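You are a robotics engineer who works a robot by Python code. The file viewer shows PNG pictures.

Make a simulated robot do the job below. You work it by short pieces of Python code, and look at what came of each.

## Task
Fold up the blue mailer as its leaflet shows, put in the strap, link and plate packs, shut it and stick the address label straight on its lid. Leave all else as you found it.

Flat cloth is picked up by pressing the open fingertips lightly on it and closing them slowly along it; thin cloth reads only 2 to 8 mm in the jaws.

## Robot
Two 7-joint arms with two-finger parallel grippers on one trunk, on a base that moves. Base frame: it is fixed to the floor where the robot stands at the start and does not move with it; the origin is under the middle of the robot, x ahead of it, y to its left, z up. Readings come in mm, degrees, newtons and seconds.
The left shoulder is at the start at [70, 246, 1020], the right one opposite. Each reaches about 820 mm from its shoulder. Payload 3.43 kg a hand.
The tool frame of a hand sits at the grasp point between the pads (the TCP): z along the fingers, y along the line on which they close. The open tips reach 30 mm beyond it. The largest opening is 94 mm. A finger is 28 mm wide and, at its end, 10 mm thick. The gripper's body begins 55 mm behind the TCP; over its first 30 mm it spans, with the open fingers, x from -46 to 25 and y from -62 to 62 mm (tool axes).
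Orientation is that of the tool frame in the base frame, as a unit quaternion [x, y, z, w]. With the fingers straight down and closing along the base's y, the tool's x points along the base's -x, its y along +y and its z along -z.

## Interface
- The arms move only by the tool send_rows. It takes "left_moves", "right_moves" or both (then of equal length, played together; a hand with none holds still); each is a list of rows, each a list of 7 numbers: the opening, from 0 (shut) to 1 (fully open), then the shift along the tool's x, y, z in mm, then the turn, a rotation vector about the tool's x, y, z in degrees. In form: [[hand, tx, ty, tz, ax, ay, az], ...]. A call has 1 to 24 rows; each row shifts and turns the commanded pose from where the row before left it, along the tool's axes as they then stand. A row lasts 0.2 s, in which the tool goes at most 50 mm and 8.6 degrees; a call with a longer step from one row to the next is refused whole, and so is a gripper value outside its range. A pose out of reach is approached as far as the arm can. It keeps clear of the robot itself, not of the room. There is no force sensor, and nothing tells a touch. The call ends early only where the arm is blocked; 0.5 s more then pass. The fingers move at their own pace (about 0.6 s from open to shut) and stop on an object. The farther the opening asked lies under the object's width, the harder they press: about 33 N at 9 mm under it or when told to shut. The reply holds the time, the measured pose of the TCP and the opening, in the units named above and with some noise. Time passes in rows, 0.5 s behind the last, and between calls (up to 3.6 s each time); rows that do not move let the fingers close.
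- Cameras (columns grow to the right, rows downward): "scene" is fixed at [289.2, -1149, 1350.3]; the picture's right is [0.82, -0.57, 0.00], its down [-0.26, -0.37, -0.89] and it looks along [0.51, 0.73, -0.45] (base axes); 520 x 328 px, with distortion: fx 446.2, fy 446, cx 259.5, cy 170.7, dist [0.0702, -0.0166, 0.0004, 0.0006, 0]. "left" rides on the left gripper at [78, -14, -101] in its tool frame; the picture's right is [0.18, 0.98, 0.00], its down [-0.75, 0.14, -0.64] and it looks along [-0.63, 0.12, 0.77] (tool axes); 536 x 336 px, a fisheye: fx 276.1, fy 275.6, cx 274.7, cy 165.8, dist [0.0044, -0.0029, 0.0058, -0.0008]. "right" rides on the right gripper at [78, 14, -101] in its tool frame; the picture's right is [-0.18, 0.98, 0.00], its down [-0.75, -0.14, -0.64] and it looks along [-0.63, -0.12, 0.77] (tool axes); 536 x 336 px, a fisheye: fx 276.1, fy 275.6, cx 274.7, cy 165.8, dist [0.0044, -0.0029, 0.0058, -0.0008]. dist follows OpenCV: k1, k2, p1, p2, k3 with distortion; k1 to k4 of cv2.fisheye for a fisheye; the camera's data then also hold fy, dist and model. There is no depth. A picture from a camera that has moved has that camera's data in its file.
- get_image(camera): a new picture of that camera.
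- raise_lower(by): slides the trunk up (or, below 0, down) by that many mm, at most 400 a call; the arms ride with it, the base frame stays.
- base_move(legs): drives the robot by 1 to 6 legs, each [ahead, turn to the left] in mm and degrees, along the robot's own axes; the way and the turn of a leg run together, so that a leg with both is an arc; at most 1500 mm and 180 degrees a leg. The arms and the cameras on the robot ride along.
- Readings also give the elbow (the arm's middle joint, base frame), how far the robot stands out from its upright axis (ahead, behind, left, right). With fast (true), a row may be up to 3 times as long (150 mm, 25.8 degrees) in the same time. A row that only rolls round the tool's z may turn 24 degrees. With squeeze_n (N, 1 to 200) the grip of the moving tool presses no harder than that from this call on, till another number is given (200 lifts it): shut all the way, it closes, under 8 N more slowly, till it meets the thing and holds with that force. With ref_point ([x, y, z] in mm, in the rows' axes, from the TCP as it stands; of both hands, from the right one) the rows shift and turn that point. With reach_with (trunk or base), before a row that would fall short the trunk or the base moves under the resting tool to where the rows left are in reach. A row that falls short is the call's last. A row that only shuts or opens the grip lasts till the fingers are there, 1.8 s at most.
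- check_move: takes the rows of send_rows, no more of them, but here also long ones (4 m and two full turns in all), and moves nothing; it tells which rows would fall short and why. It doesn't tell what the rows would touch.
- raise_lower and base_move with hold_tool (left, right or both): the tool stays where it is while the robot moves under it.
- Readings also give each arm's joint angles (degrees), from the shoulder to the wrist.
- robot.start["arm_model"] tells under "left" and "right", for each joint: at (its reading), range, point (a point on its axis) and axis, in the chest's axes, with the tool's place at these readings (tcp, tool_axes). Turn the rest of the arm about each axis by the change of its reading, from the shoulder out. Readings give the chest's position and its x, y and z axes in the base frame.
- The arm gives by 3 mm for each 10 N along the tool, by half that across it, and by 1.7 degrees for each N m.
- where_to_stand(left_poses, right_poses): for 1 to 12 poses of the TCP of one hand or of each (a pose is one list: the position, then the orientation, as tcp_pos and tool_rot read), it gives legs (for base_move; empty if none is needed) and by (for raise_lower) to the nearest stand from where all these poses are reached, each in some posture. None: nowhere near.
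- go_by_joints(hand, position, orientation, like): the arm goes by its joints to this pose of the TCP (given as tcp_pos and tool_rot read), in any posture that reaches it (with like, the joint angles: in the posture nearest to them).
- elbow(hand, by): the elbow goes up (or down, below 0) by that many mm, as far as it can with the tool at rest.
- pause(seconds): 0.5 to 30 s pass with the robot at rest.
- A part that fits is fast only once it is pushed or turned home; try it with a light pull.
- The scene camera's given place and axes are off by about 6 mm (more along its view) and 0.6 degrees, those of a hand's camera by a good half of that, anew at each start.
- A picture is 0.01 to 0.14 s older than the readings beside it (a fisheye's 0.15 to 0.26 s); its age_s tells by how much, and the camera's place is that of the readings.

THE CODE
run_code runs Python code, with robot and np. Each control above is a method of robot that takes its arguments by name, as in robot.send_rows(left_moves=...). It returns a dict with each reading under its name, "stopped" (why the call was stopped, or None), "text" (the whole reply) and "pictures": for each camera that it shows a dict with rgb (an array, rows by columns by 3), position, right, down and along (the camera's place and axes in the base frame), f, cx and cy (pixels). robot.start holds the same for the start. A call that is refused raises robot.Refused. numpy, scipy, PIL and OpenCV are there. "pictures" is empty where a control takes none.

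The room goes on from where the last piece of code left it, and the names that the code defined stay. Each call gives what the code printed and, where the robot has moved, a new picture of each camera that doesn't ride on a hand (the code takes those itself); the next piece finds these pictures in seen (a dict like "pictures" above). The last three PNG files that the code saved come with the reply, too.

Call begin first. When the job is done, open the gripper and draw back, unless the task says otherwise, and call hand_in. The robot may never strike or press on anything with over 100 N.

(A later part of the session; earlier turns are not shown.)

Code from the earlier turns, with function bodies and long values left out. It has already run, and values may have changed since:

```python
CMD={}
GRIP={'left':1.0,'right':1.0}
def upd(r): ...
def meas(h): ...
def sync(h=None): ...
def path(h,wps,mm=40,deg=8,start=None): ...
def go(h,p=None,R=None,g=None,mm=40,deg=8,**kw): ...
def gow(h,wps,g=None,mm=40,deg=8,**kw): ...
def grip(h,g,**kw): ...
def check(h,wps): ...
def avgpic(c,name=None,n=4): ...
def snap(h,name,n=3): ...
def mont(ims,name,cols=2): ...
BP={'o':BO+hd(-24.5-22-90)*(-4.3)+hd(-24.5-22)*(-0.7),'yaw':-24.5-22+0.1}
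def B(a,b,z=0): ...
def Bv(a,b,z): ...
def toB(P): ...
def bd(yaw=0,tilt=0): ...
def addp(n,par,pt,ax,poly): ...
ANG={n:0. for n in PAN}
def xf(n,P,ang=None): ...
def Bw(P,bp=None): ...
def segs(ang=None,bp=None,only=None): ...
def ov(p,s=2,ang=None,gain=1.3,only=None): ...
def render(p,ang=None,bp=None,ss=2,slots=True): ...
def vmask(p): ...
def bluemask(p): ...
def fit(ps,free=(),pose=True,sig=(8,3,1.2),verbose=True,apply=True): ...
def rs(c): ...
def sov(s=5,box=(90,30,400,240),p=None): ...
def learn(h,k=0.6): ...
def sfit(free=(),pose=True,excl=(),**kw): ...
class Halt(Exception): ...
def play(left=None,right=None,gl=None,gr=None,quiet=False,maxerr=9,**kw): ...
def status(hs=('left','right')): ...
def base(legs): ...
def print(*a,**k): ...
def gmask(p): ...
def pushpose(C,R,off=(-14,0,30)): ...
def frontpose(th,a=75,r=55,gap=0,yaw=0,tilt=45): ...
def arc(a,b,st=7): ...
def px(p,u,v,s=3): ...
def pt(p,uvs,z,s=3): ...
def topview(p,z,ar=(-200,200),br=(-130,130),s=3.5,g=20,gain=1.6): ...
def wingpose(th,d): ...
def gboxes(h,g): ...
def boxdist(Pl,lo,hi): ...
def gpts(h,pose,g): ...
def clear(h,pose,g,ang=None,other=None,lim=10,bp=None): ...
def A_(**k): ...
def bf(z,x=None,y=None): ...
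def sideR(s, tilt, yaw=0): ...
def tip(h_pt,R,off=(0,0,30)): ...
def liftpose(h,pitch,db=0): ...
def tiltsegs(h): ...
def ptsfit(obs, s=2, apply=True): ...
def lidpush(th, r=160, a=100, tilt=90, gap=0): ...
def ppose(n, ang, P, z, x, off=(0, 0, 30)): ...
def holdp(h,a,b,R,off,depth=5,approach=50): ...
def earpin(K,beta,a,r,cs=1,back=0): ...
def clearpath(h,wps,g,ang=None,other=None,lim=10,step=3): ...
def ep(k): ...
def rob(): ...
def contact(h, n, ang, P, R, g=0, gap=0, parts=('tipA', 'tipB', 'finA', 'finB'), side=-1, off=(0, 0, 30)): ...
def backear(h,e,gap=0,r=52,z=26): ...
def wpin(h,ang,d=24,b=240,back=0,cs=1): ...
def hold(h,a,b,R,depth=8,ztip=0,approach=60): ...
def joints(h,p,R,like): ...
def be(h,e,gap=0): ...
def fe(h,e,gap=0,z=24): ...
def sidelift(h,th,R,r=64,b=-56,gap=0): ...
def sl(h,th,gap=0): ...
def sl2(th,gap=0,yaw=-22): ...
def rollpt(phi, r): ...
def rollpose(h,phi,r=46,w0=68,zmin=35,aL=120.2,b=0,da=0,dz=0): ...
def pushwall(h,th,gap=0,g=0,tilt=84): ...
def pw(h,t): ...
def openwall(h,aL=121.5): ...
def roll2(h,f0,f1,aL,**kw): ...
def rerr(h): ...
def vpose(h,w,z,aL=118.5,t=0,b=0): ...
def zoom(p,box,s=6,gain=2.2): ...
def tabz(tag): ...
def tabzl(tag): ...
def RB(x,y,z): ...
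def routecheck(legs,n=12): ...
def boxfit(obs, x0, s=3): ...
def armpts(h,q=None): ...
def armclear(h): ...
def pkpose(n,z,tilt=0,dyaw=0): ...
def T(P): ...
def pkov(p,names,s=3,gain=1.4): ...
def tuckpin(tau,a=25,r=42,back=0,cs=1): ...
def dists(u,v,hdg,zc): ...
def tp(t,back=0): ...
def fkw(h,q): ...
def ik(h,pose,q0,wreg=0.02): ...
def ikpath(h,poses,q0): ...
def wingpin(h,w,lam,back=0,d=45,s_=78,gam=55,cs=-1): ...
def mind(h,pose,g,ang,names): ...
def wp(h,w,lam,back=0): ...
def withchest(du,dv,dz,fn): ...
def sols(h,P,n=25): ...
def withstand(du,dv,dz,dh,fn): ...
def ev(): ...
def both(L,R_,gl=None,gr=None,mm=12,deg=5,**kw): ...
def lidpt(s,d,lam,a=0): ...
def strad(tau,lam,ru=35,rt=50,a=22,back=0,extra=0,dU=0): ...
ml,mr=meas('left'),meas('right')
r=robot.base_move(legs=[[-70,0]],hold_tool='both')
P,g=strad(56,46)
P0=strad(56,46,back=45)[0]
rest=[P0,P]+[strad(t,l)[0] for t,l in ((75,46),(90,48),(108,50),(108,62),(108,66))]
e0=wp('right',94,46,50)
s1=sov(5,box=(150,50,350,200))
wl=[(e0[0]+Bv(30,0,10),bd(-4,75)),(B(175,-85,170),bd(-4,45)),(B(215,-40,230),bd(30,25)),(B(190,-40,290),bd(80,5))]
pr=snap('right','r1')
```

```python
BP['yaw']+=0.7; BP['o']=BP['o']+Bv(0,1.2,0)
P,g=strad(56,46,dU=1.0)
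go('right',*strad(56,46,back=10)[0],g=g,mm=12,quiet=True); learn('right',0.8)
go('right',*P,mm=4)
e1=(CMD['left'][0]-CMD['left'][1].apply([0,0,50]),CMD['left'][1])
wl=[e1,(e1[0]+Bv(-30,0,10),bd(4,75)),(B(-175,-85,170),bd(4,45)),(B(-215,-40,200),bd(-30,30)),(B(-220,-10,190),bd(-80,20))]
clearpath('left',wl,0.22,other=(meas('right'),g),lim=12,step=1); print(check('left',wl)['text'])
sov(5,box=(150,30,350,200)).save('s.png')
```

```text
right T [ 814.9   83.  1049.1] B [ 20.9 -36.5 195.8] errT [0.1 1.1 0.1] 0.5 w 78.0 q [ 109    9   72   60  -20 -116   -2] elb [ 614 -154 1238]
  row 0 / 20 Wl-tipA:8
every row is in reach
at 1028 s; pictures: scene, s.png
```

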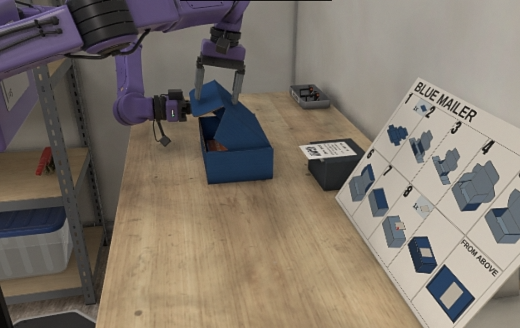

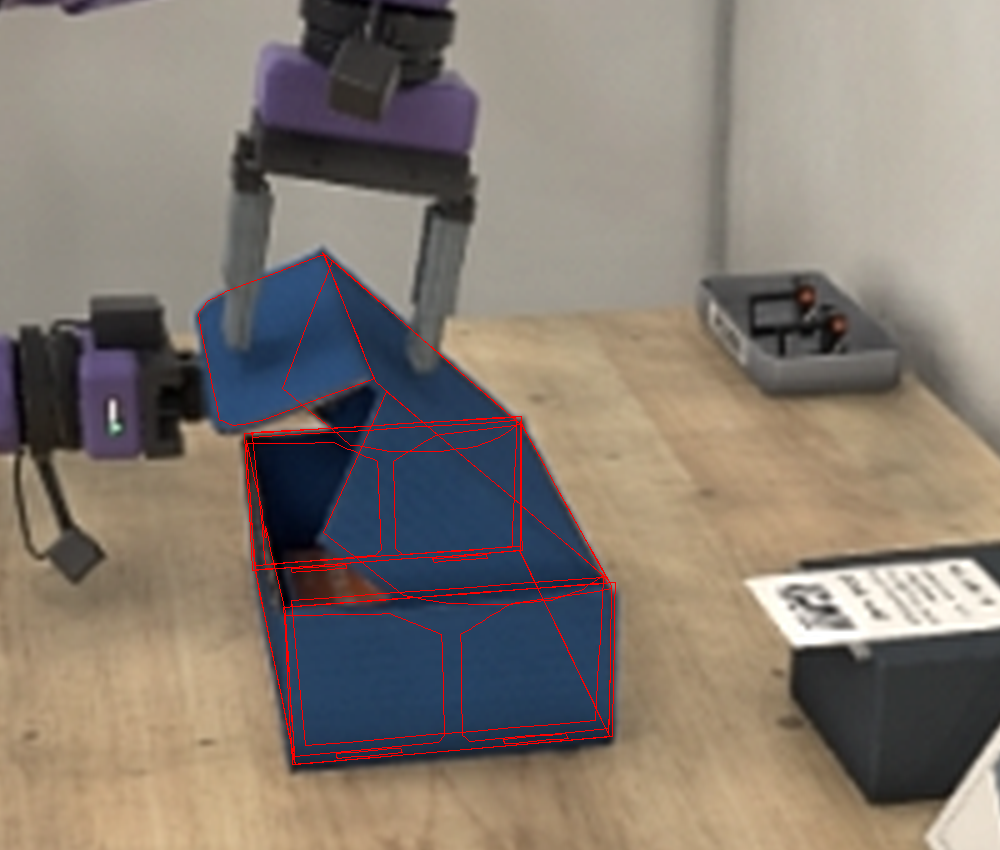

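```python
grip('left',8/94,quiet=True); grip('left',14/94,quiet=True); grip('left',21/94,quiet=True)
go('left',*e1,mm=12,quiet=True)
gow('left',wl[1:],mm=30)
cr=CMD['right']; mr=meas('right')
r=robot.base_move(legs=[[65,0]],hold_tool='both'); upd(r); sync(); print(r['stopped'],rob(),toB(meas('right')[0])-toB(mr[0]))
grip('left',1,quiet=True)
pl=snap('left','l1'); ov(pl,3,gain=1.4).save('a.png'); sov(5,box=(150,30,350,200)).save('s.png')
```

```text
left T [ 842.   323.3 1041.5] B [-219.3   -8.4  188.2] errT [ 1.6 -0.7 -1.8] 0.2 w 20.9 q [103  45  82  78 -37 -96 -21] elb [ 531  532 1196]
None [319.4  91.2   0. ] [-1.3 -1.   0.7]
at 1040 s; pictures: scene, a.png, s.png
```

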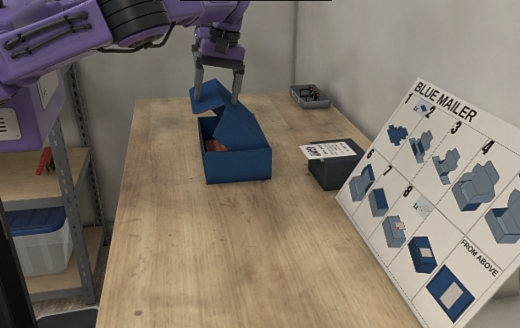

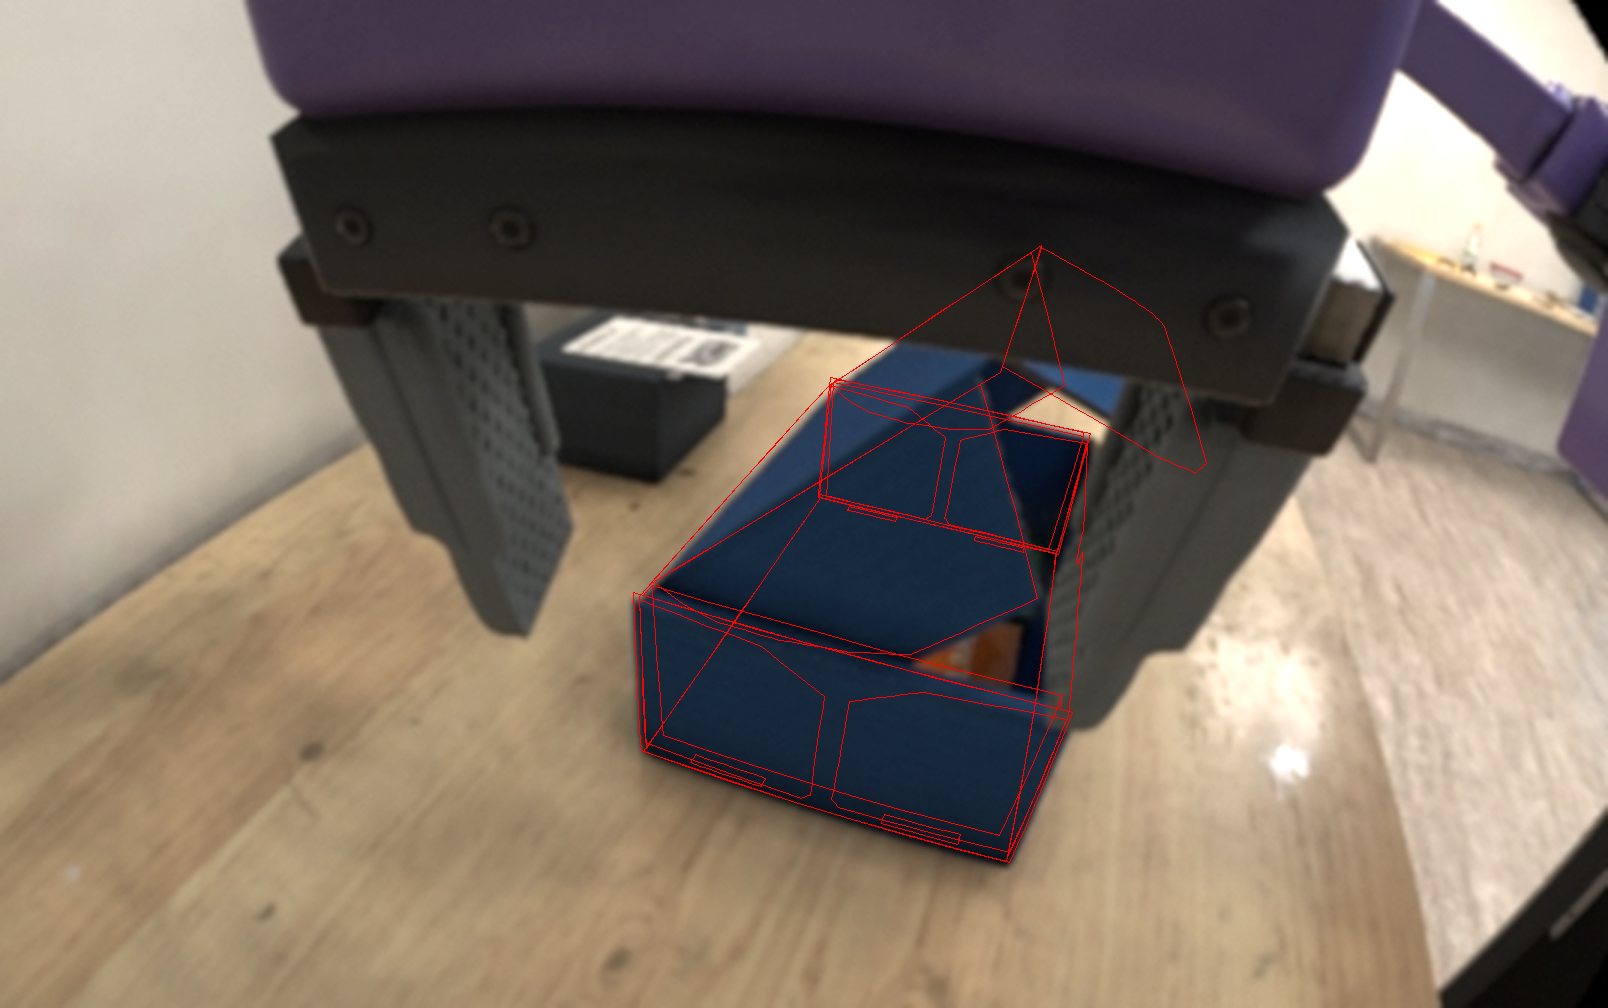

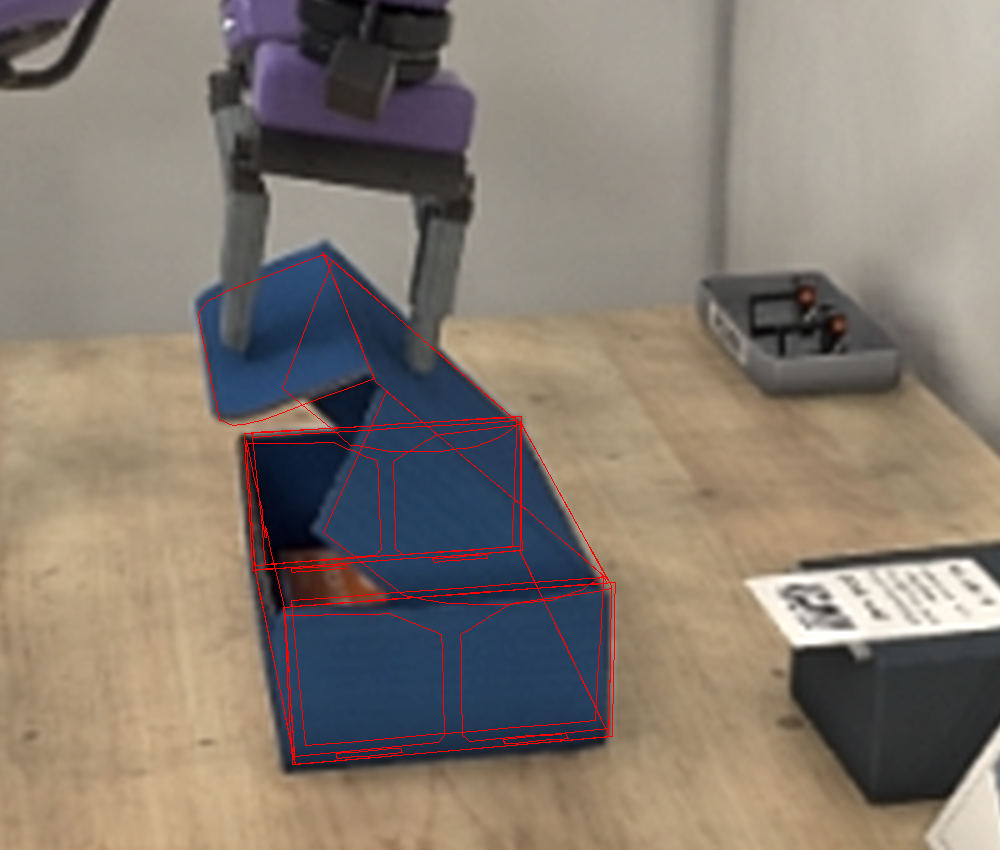

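```python
ps=avgpic('scene',n=3); m=np.ones(ps['rgb'].shape[:2],bool); m[:,295:]=0; m[:,:180]=0; m[:106,226:250]=0; m[:102,190:208]=0; m[138:153,203:232]=0; ps['mask']=m
ANG.update(Wr=89,Wl=89,lid=44)
fit([pl,ps],free=('lid','tuck'),sig=(3,1.5),apply=True)
Rb=bd(-90,20)
bs=tip((-25,79+10+1.0,50),Rb)
wl=[(B(-200,105,190),bd(-88,20)),(bs[0]+Bv(-20,15,90),Rb),(bs[0]+Bv(0,12,0),Rb)]
clearpath('left',wl,0,other=(meas('right'),g),lim=12,step=1); print(check('left',wl+[bs])['text'])
print(clear('left',bs,0,other=(meas('right'),g),lim=15))
```

```text
box at [847.5 103.5 853.3] yaw -1.41 {'lid': np.float64(42.8), 'tuck': np.float64(65.2)} rms 0.0456
  row 9 / 10 K-finB:8 lid-finB:9 lid-body:10
every row is in reach
K-finB:-4 lid-finB:-3 lid-body:2
at 1040 s; pictures: scene
```

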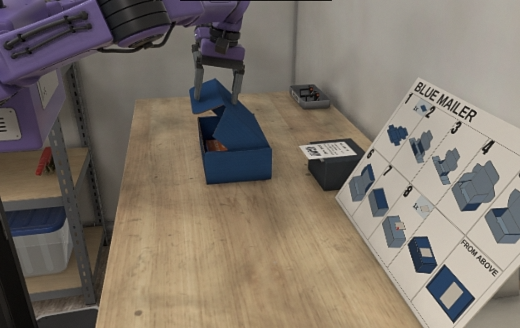

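```python
Rb=bd(-90,14)
bs=tip((-28,79+10+1.0,58),Rb)
wl=[(B(-200,105,190),bd(-88,16)),(bs[0]+Bv(-20,15,90),Rb),(bs[0]+Bv(0,12,0),Rb)]
clearpath('left',wl,0,other=(meas('right'),g),lim=12,step=1); print(check('left',wl+[bs])['text'])
print(clear('left',bs,0,other=(meas('right'),g),lim=15))
gow('left',wl[:2],g=0,mm=30); learn('left',0.9); go('left',*wl[2],mm=15); learn('left',0.8)
go('left',*bs,mm=4)
pl=snap('left','l1'); pr=snap('right','r1'); mont([ov(pl,1.5,gain=1.4),ov(pr,1.5,gain=1.4)],'a.png'); sov(5,box=(150,30,350,200)).save('s.png')
print(toB(meas('right')[0]),toB(strad(62,43)[0][0]),strad(62,43)[1]*94)
```

```text
row 6 / 10 HANDS wrist-wrist:31
  row 7 / 10 HANDS wrist-wrist:30
  row 8 / 10 HANDS wrist-wrist:30
  row 9 / 10 K-finB:10 lid-finB:10 HANDS wrist-wrist:30
every row is in reach
K-tipB:1 lid-finB:0 lid-body:11 HANDS wrist-wrist:22
left T [ 955.2  157.6 1032.1] B [-56.7 106.3 178.8] errT [1.4 1.4 1.7] 0.2 w 0.1 q [  99    9   84   47  -37 -102  -25] elb [ 663  372 1200]
left T [948.8 135.6 941.9] B [-34.6 100.5  88.6] errT [-1.5 -0.6  1.5] 0.2 w 0.1 q [ 92   7  80  48 -44 -90 -29] elb [ 670  366 1157]
left T [939.1 136.8 939.8] B [-35.6  90.8  86.5] errT [ 0.8  0.3 -0.6] 0.4 w 0.1 q [ 92  10  79  53 -45 -89 -27] elb [ 666  374 1159]
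[ 19.8 -32.6 196.6] [ 22.  -31.7 198.9] 75.93145626329971
at 1047 s; pictures: scene, a.png, s.png
```

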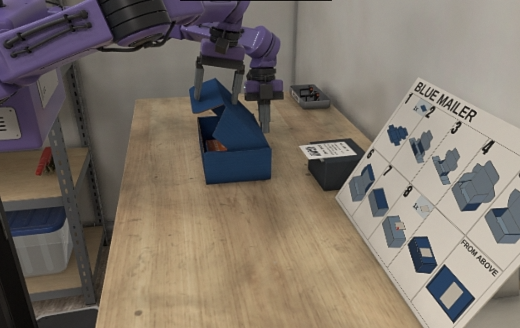

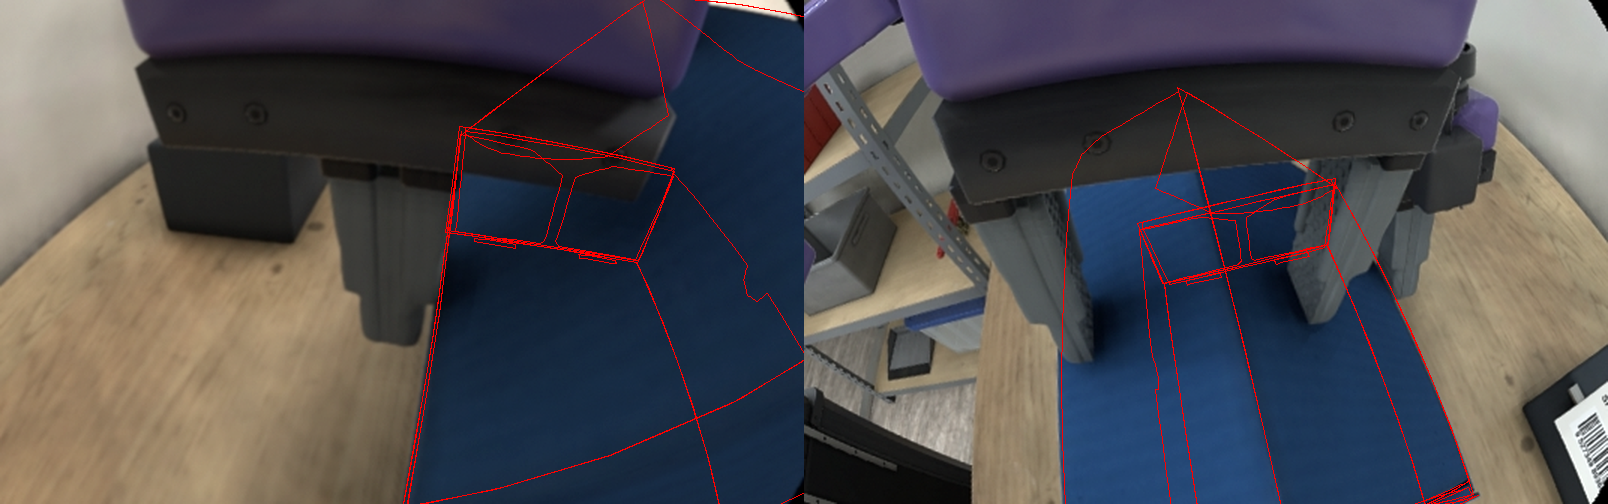

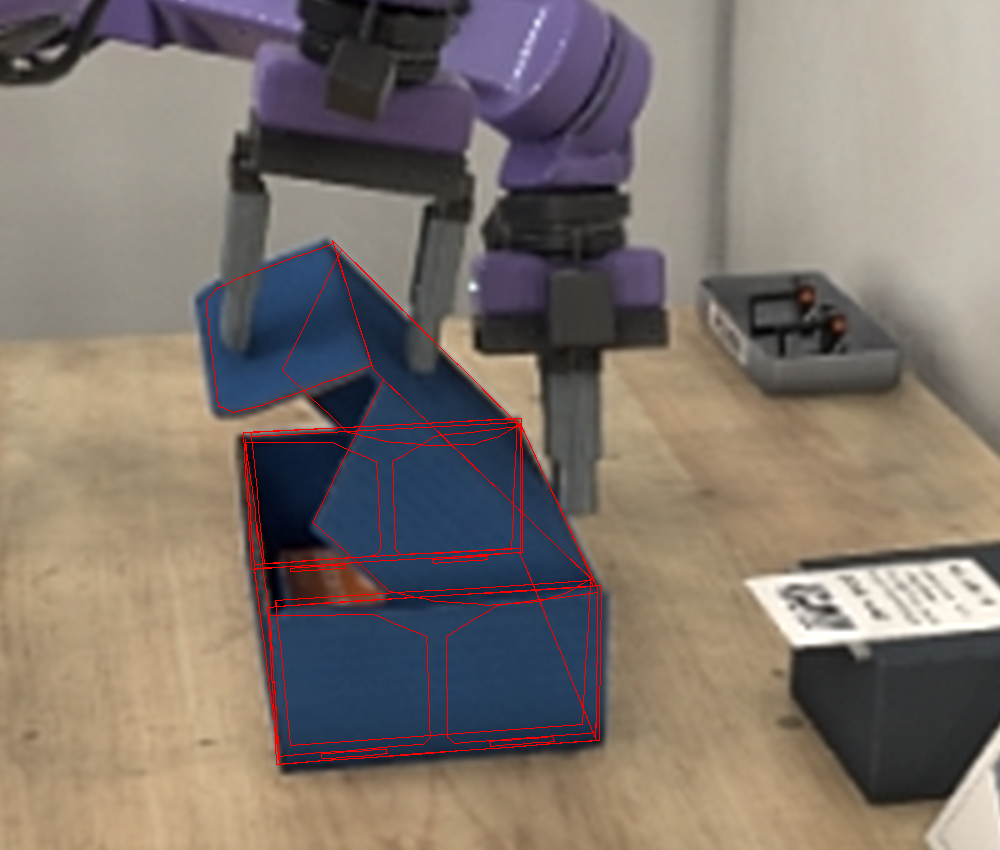

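```python
BP['yaw']+=0.5; BP['o']=BP['o']+Bv(0,0.7,0)
def stradrun(seq,**kw):
    rp=[strad(t,l,**kw) for t,l in seq]; gs=[]; last=GRIP['right']
    for r in rp:
        if last-r[1]>=3.1/94-1.5/94: last=min(r[1],last-3.1/94)
        gs.append(last)
    gs=[GRIP['right']]+gs[:-1]+[gs[-1]]; ps=[r[0] for r in rp]+[rp[-1][0]]
    play(right=ps,gr=gs)
seq=[(t,np.interp(t,[62,80,106],[44,47,54])) for t in np.arange(62,106.1,2.75)]
stradrun(seq); ANG.update(tuck=106,lid=54); print(GRIP['right']*94,strad(106,54)[1]*94)
pr=snap('right','r1'); ov(pr,2.5,gain=1.6).save('a.png'); sov(7,box=(170,50,310,200)).save('s.png'); status()
```

```text
right T [ 793.3   81.3 1013.2] B [ 23.1 -54.6 159.9] errT [-0.7 -1.   0.9] 0.5 w 57.0 q [121  24  66 116 -75 -83  31] elb [ 644 -230 1287]
56.66303615429581 56.58969465632312
left T [938.6 136.9 940. ] B [-34.9  89.8  86.7] errT [ 0.2  0.4 -0.4] 0.3 w 0.1 q [ 92  10  79  53 -45 -89 -27] elb [ 665  374 1161]
right T [ 793.5   81.3 1013. ] B [ 23.  -54.4 159.7] errT [-0.5 -1.   0.7] 0.4 w 57.0 q [121  24  66 116 -75 -83  31] elb [ 644 -230 1287]
at 1051 s; pictures: scene, a.png, s.png
```

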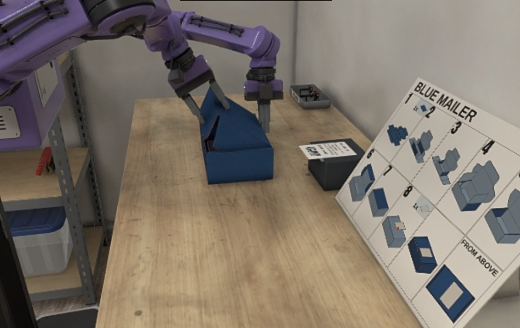

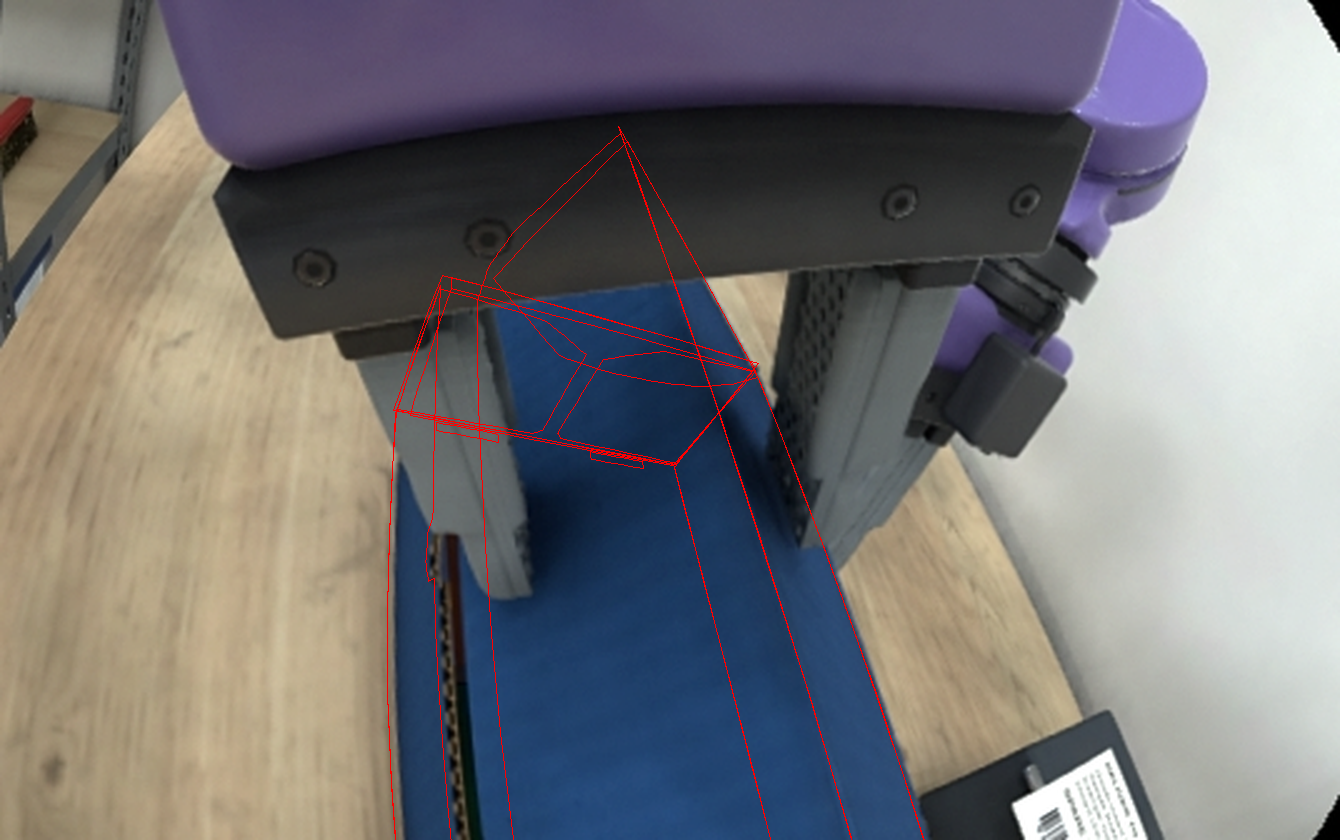

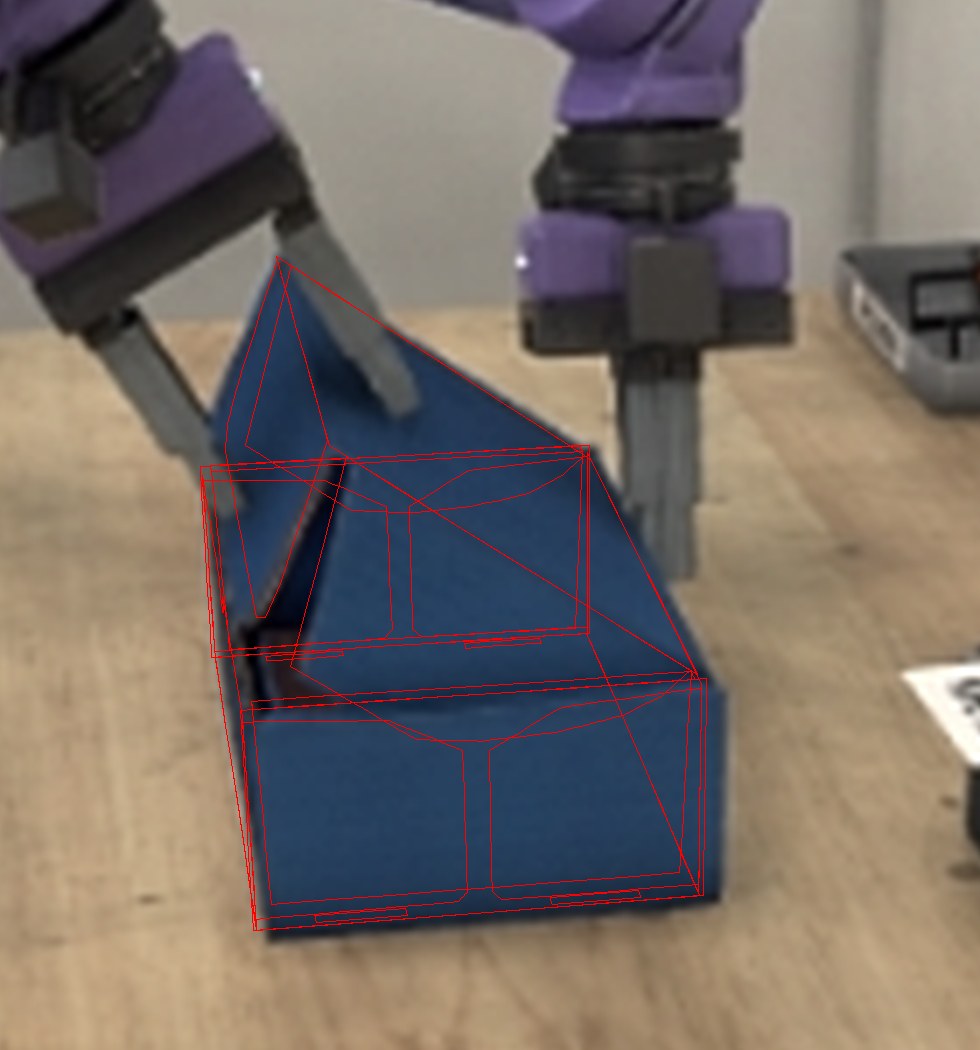

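```python
BP['yaw']+=1.2; BP['o']=BP['o']+Bv(0,2.5,0)
P,g=strad(112,56); print(g*94)
play(right=path('right',[P],mm=3),gr=g); ANG.update(tuck=108,lid=56)
pr=snap('right','r1'); ov(pr,2.5,gain=1.6).save('a.png'); sov(7,box=(170,50,310,200)).save('s.png'); status()
```

```text
53.313008430455426
right T [ 791.6   80.3 1006.4] B [ 22.8 -59.2 153.1] errT [-3.2 -0.9  0.7] 0.5 w 53.1 q [121  23  64 120 -84 -82  36] elb [ 644 -227 1290]
left T [938.9 137.2 940.1] B [-33.3  88.3  86.8] errT [ 0.5  0.7 -0.3] 0.3 w 0.1 q [ 92  10  79  53 -45 -89 -27] elb [ 665  374 1161]
right T [ 791.6   80.3 1006.3] B [ 22.8 -59.2 153. ] errT [-3.2 -0.9  0.6] 0.5 w 53.1 q [121  23  64 120 -84 -82  37] elb [ 644 -228 1289]
at 1053 s; pictures: scene, a.png, s.png
```

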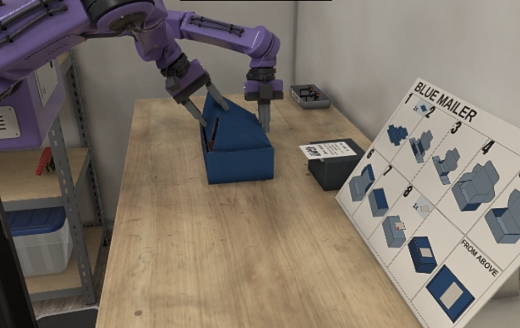

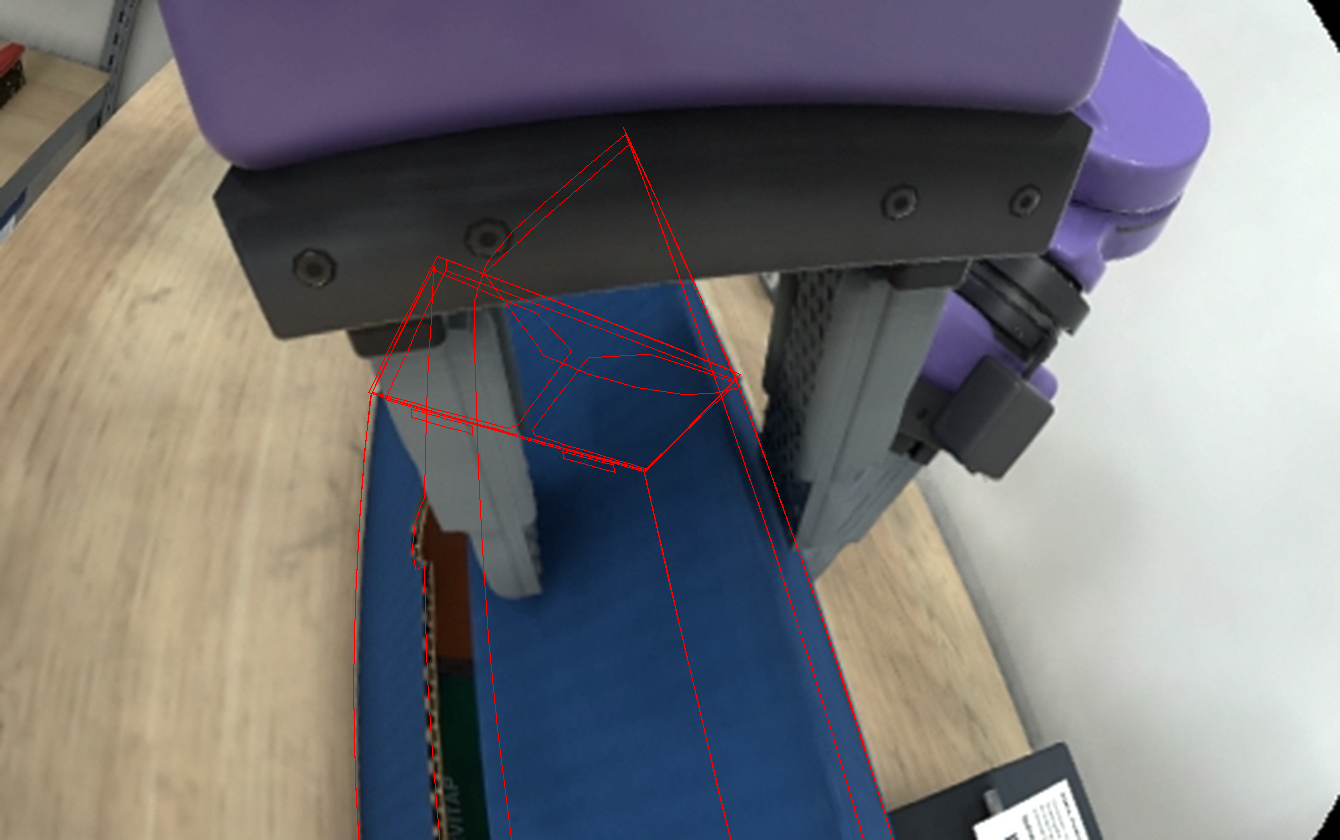

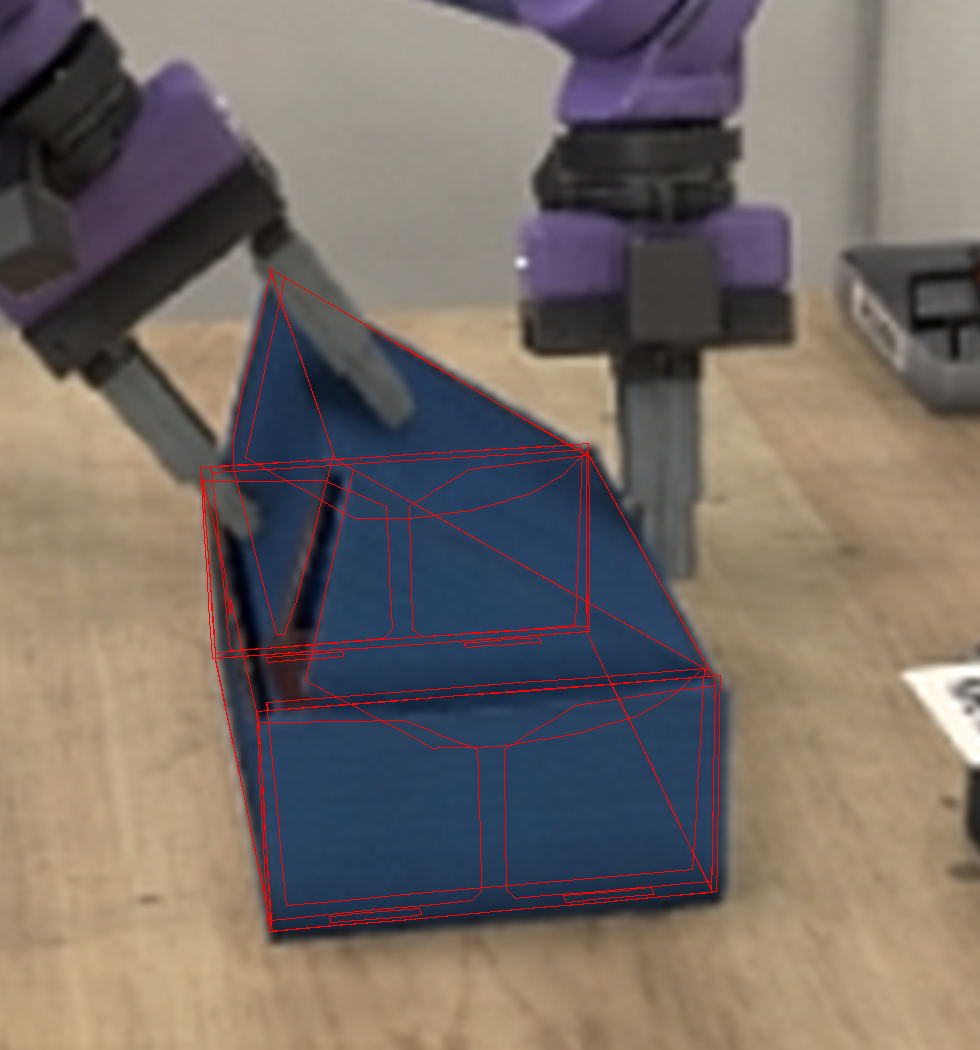

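```python
play(right=[strad(112,l)[0] for l in (57.5,59,60.5,62)]); ANG.update(tuck=108,lid=63)
pr=snap('right','r1'); ov(pr,2.5,gain=1.6).save('a.png'); sov(7,box=(170,70,310,200)).save('s.png')
```

```text
right T [785.3  80.6 993.7] B [ 22.5 -65.5 140.4] errT [-2.5 -0.5  2.3] 0.3 w 53.2 q [121  21  61 124 -93 -84  46] elb [ 650 -219 1284]
at 1054 s; pictures: scene, a.png, s.png
```

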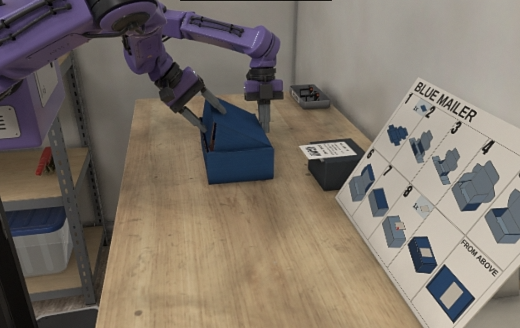

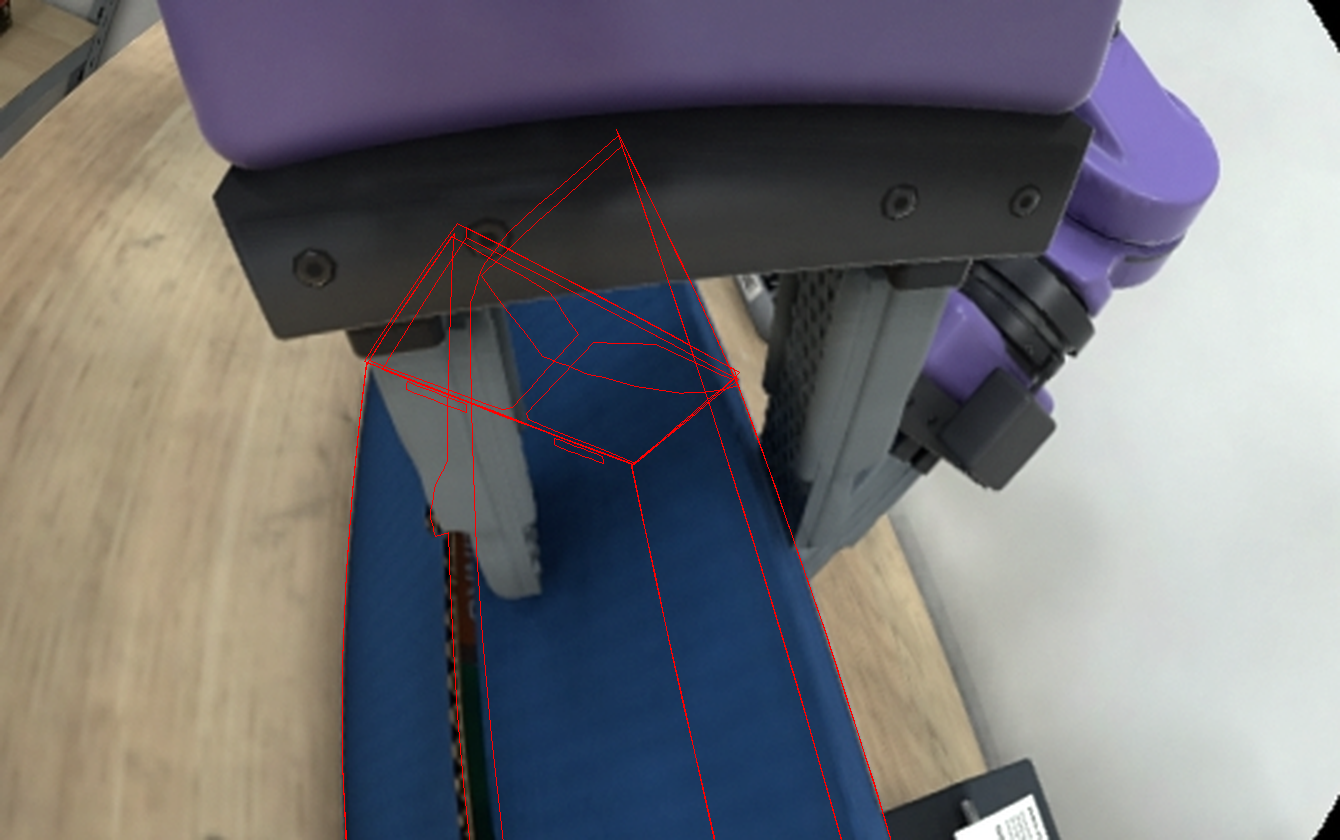

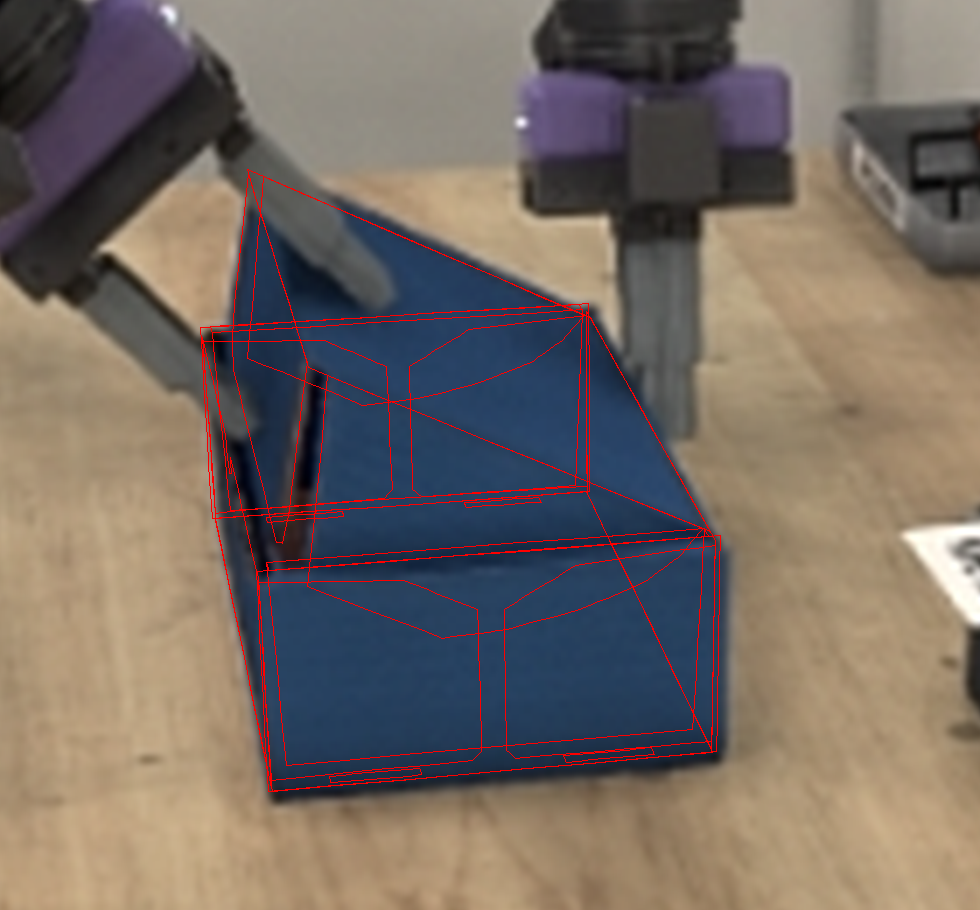

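```python
play(right=[strad(112,l)[0] for l in (63.5,65,66,67)]); ANG.update(tuck=108,lid=67)
s1=sov(6,box=(170,70,310,200))
def upress(lam,tail,w,ru=35,a=22,dU=0):
    U=lidpt(149-ru,-2.6-dU,lam,a); t=np.radians(tail); y=np.array([0,-np.cos(t),-np.sin(t)]); z=np.array([0,np.sin(t),-np.cos(t)])
    return tip(U+y*w/2,bf(z,x=(1,0,0)))
z0=CMD['right'][1].apply([0,0,1]); t0=np.degrees(np.arctan2(z0@Bv(0,1,0),-z0[2])); w0=GRIP['right']*94
print(t0,w0,toB(upress(67,t0,w0)[0]),toB(CMD['right'][0]))
seq=[(t0-3,w0),(t0-7,w0),(t0-11,w0+3.5),(t0-15,w0+7),(t0-19,w0+10.5),(t0-23,w0+14),(t0-26,w0+17.5),(t0-26,w0+17.5)]
gs=[w0/94]+[w/94 for t,w in seq[:-1]]
play(right=[upress(67.5,t,w) for t,w in seq],gr=gs); ANG.update(tuck=104,lid=67)
tl,wl_=seq[-1]
pr=snap('right','r1'); ov(pr,2.5,gain=1.6).save('a.png'); mont([s1,sov(6,box=(170,70,310,200))],'s.png')
```

```text
right T [782.2  80.7 980.3] B [ 22.4 -68.6 127. ] errT [-0.8 -0.4  1.2] 0.3 w 53.1 q [ 120   19   58  126 -100  -87   55] elb [ 654 -205 1283]
46.48882507603891 53.313008430455426 [ 22.  -67.8 125.8] [ 22.  -67.8 125.8]
right T [777.7  80.4 992.7] B [ 22.7 -73.1 139.4] errT [-1.3 -0.7  0.2] 0.1 w 71.0 q [119  24  66 115 -68 -82  25] elb [ 648 -232 1279]
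at 1058 s; pictures: scene, a.png, s.png
```

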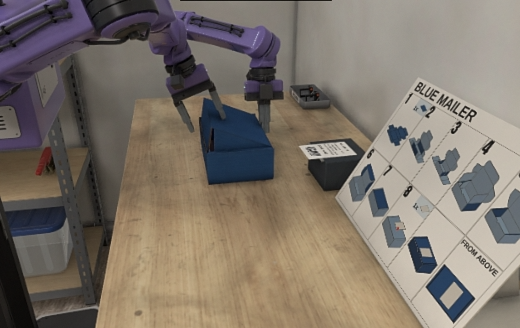

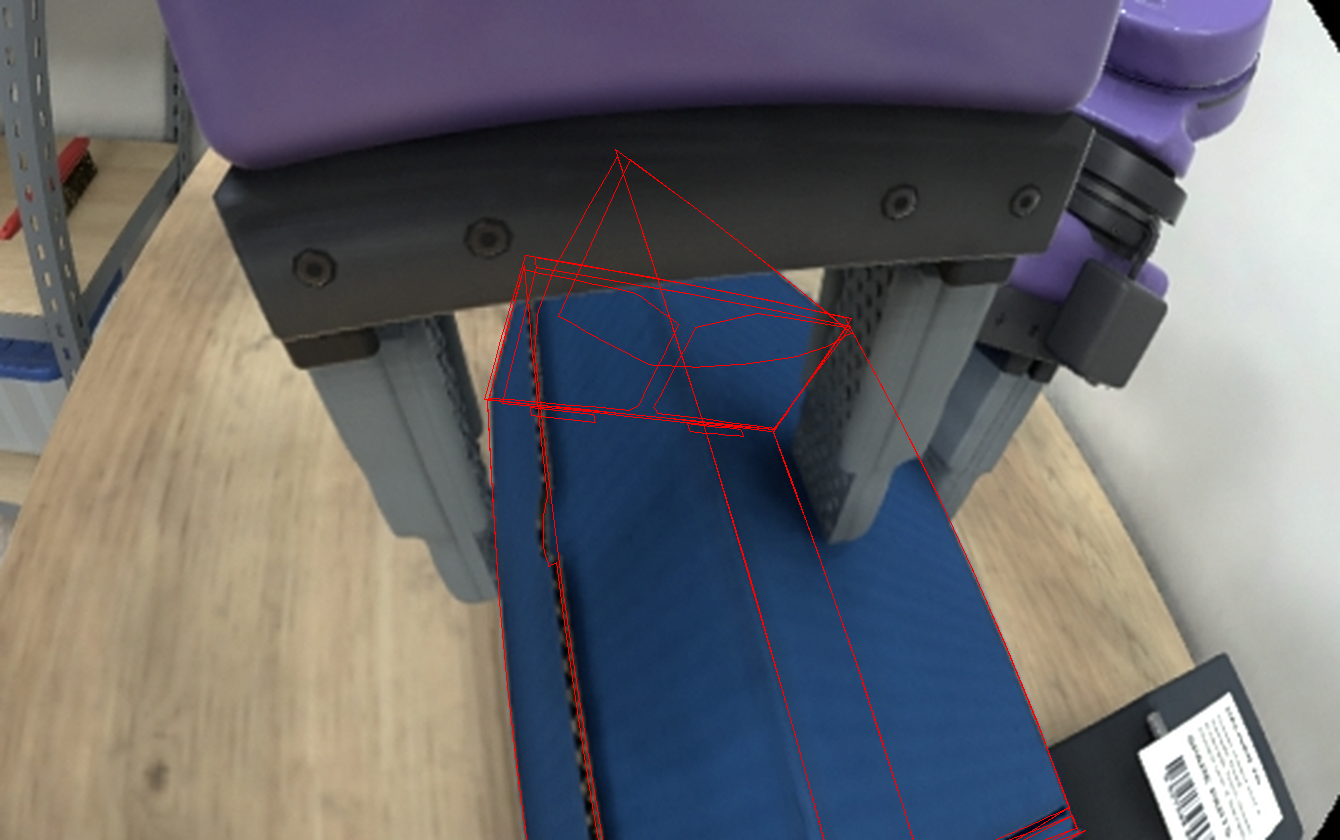

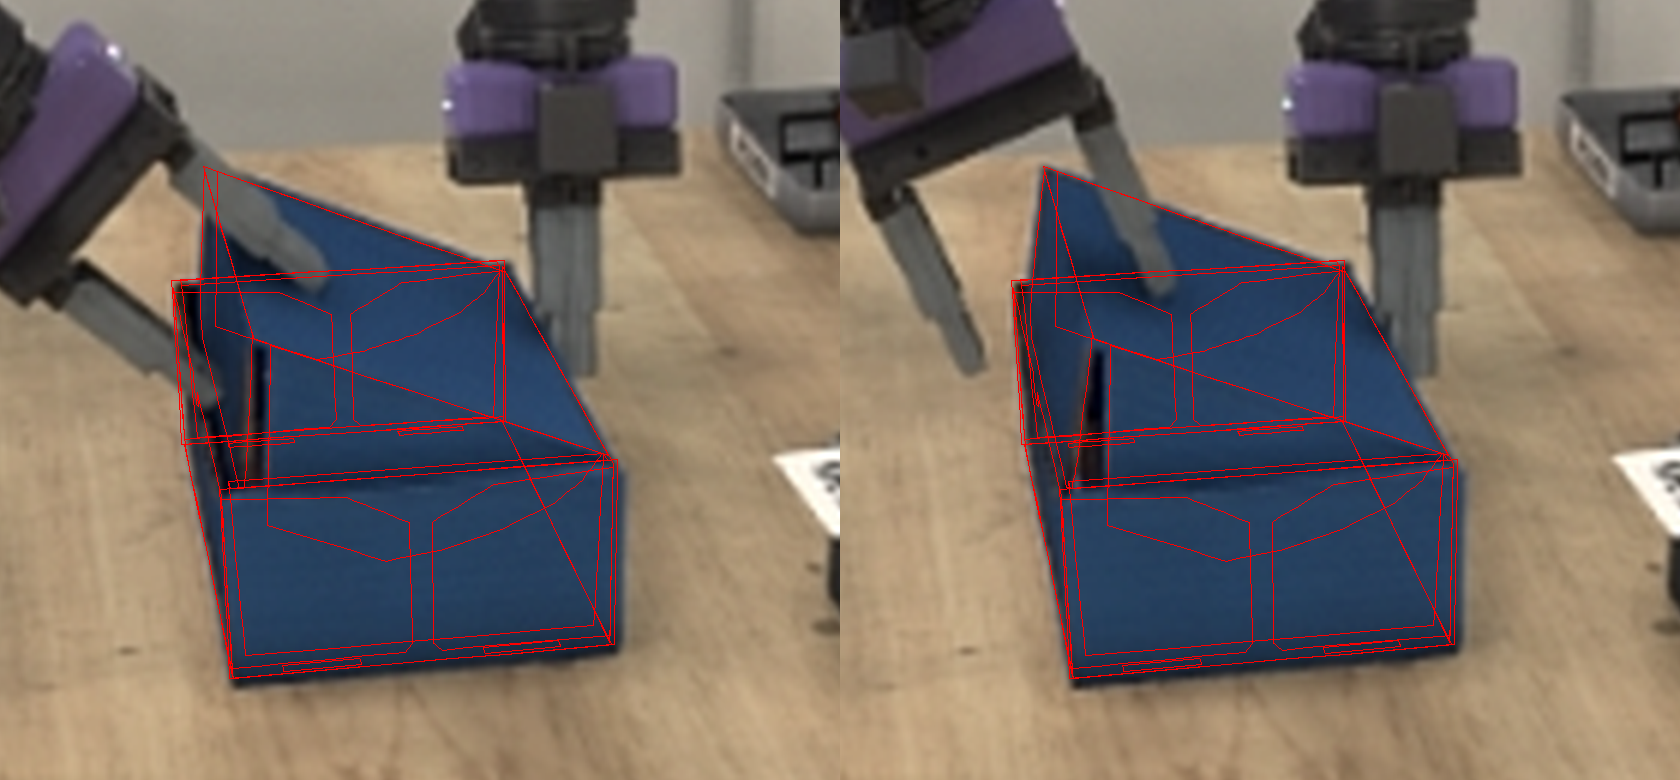

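```python
print(clear('right',upress(92,tl,wl_),wl_/94,A_(lid=92,tuck=88),lim=12))
play(right=[upress(l,tl,wl_) for l in arc(69,90,2.5)]); ANG.update(tuck=89,lid=90)
play(right=[upress(l,tl,wl_) for l in (91,92)])
s1=sov(6,box=(170,70,310,200))
play(right=[upress(l,tl,wl_) for l in (91,90,88,86,84,80,76)])
upd(robot.pause(seconds=1.5))
pr=snap('right','r1'); ov(pr,2.5,gain=1.6).save('a.png'); mont([s1,sov(6,box=(170,70,310,200))],'s.png')
```

```text
lid-tipB:-1
right T [769.   79.3 949. ] B [ 23.8 -81.9  95.7] errT [-0.4 -1.8 -0.1] 0.4 w 71.0 q [115  23  63 117 -76 -78  29] elb [ 660 -225 1259]
right T [769.1  80.4 947.1] B [ 22.7 -81.7  93.8] errT [-0.2 -0.7  2. ] 0.3 w 70.9 q [114  23  62 117 -77 -78  29] elb [ 660 -227 1258]
right T [772.5  81.1 975.3] B [ 22.  -78.3 122. ] errT [-0.8  0.  -1.3] 0.2 w 70.8 q [117  24  65 116 -71 -80  27] elb [ 652 -230 1268]
at 1065 s; pictures: scene, a.png, s.png
```

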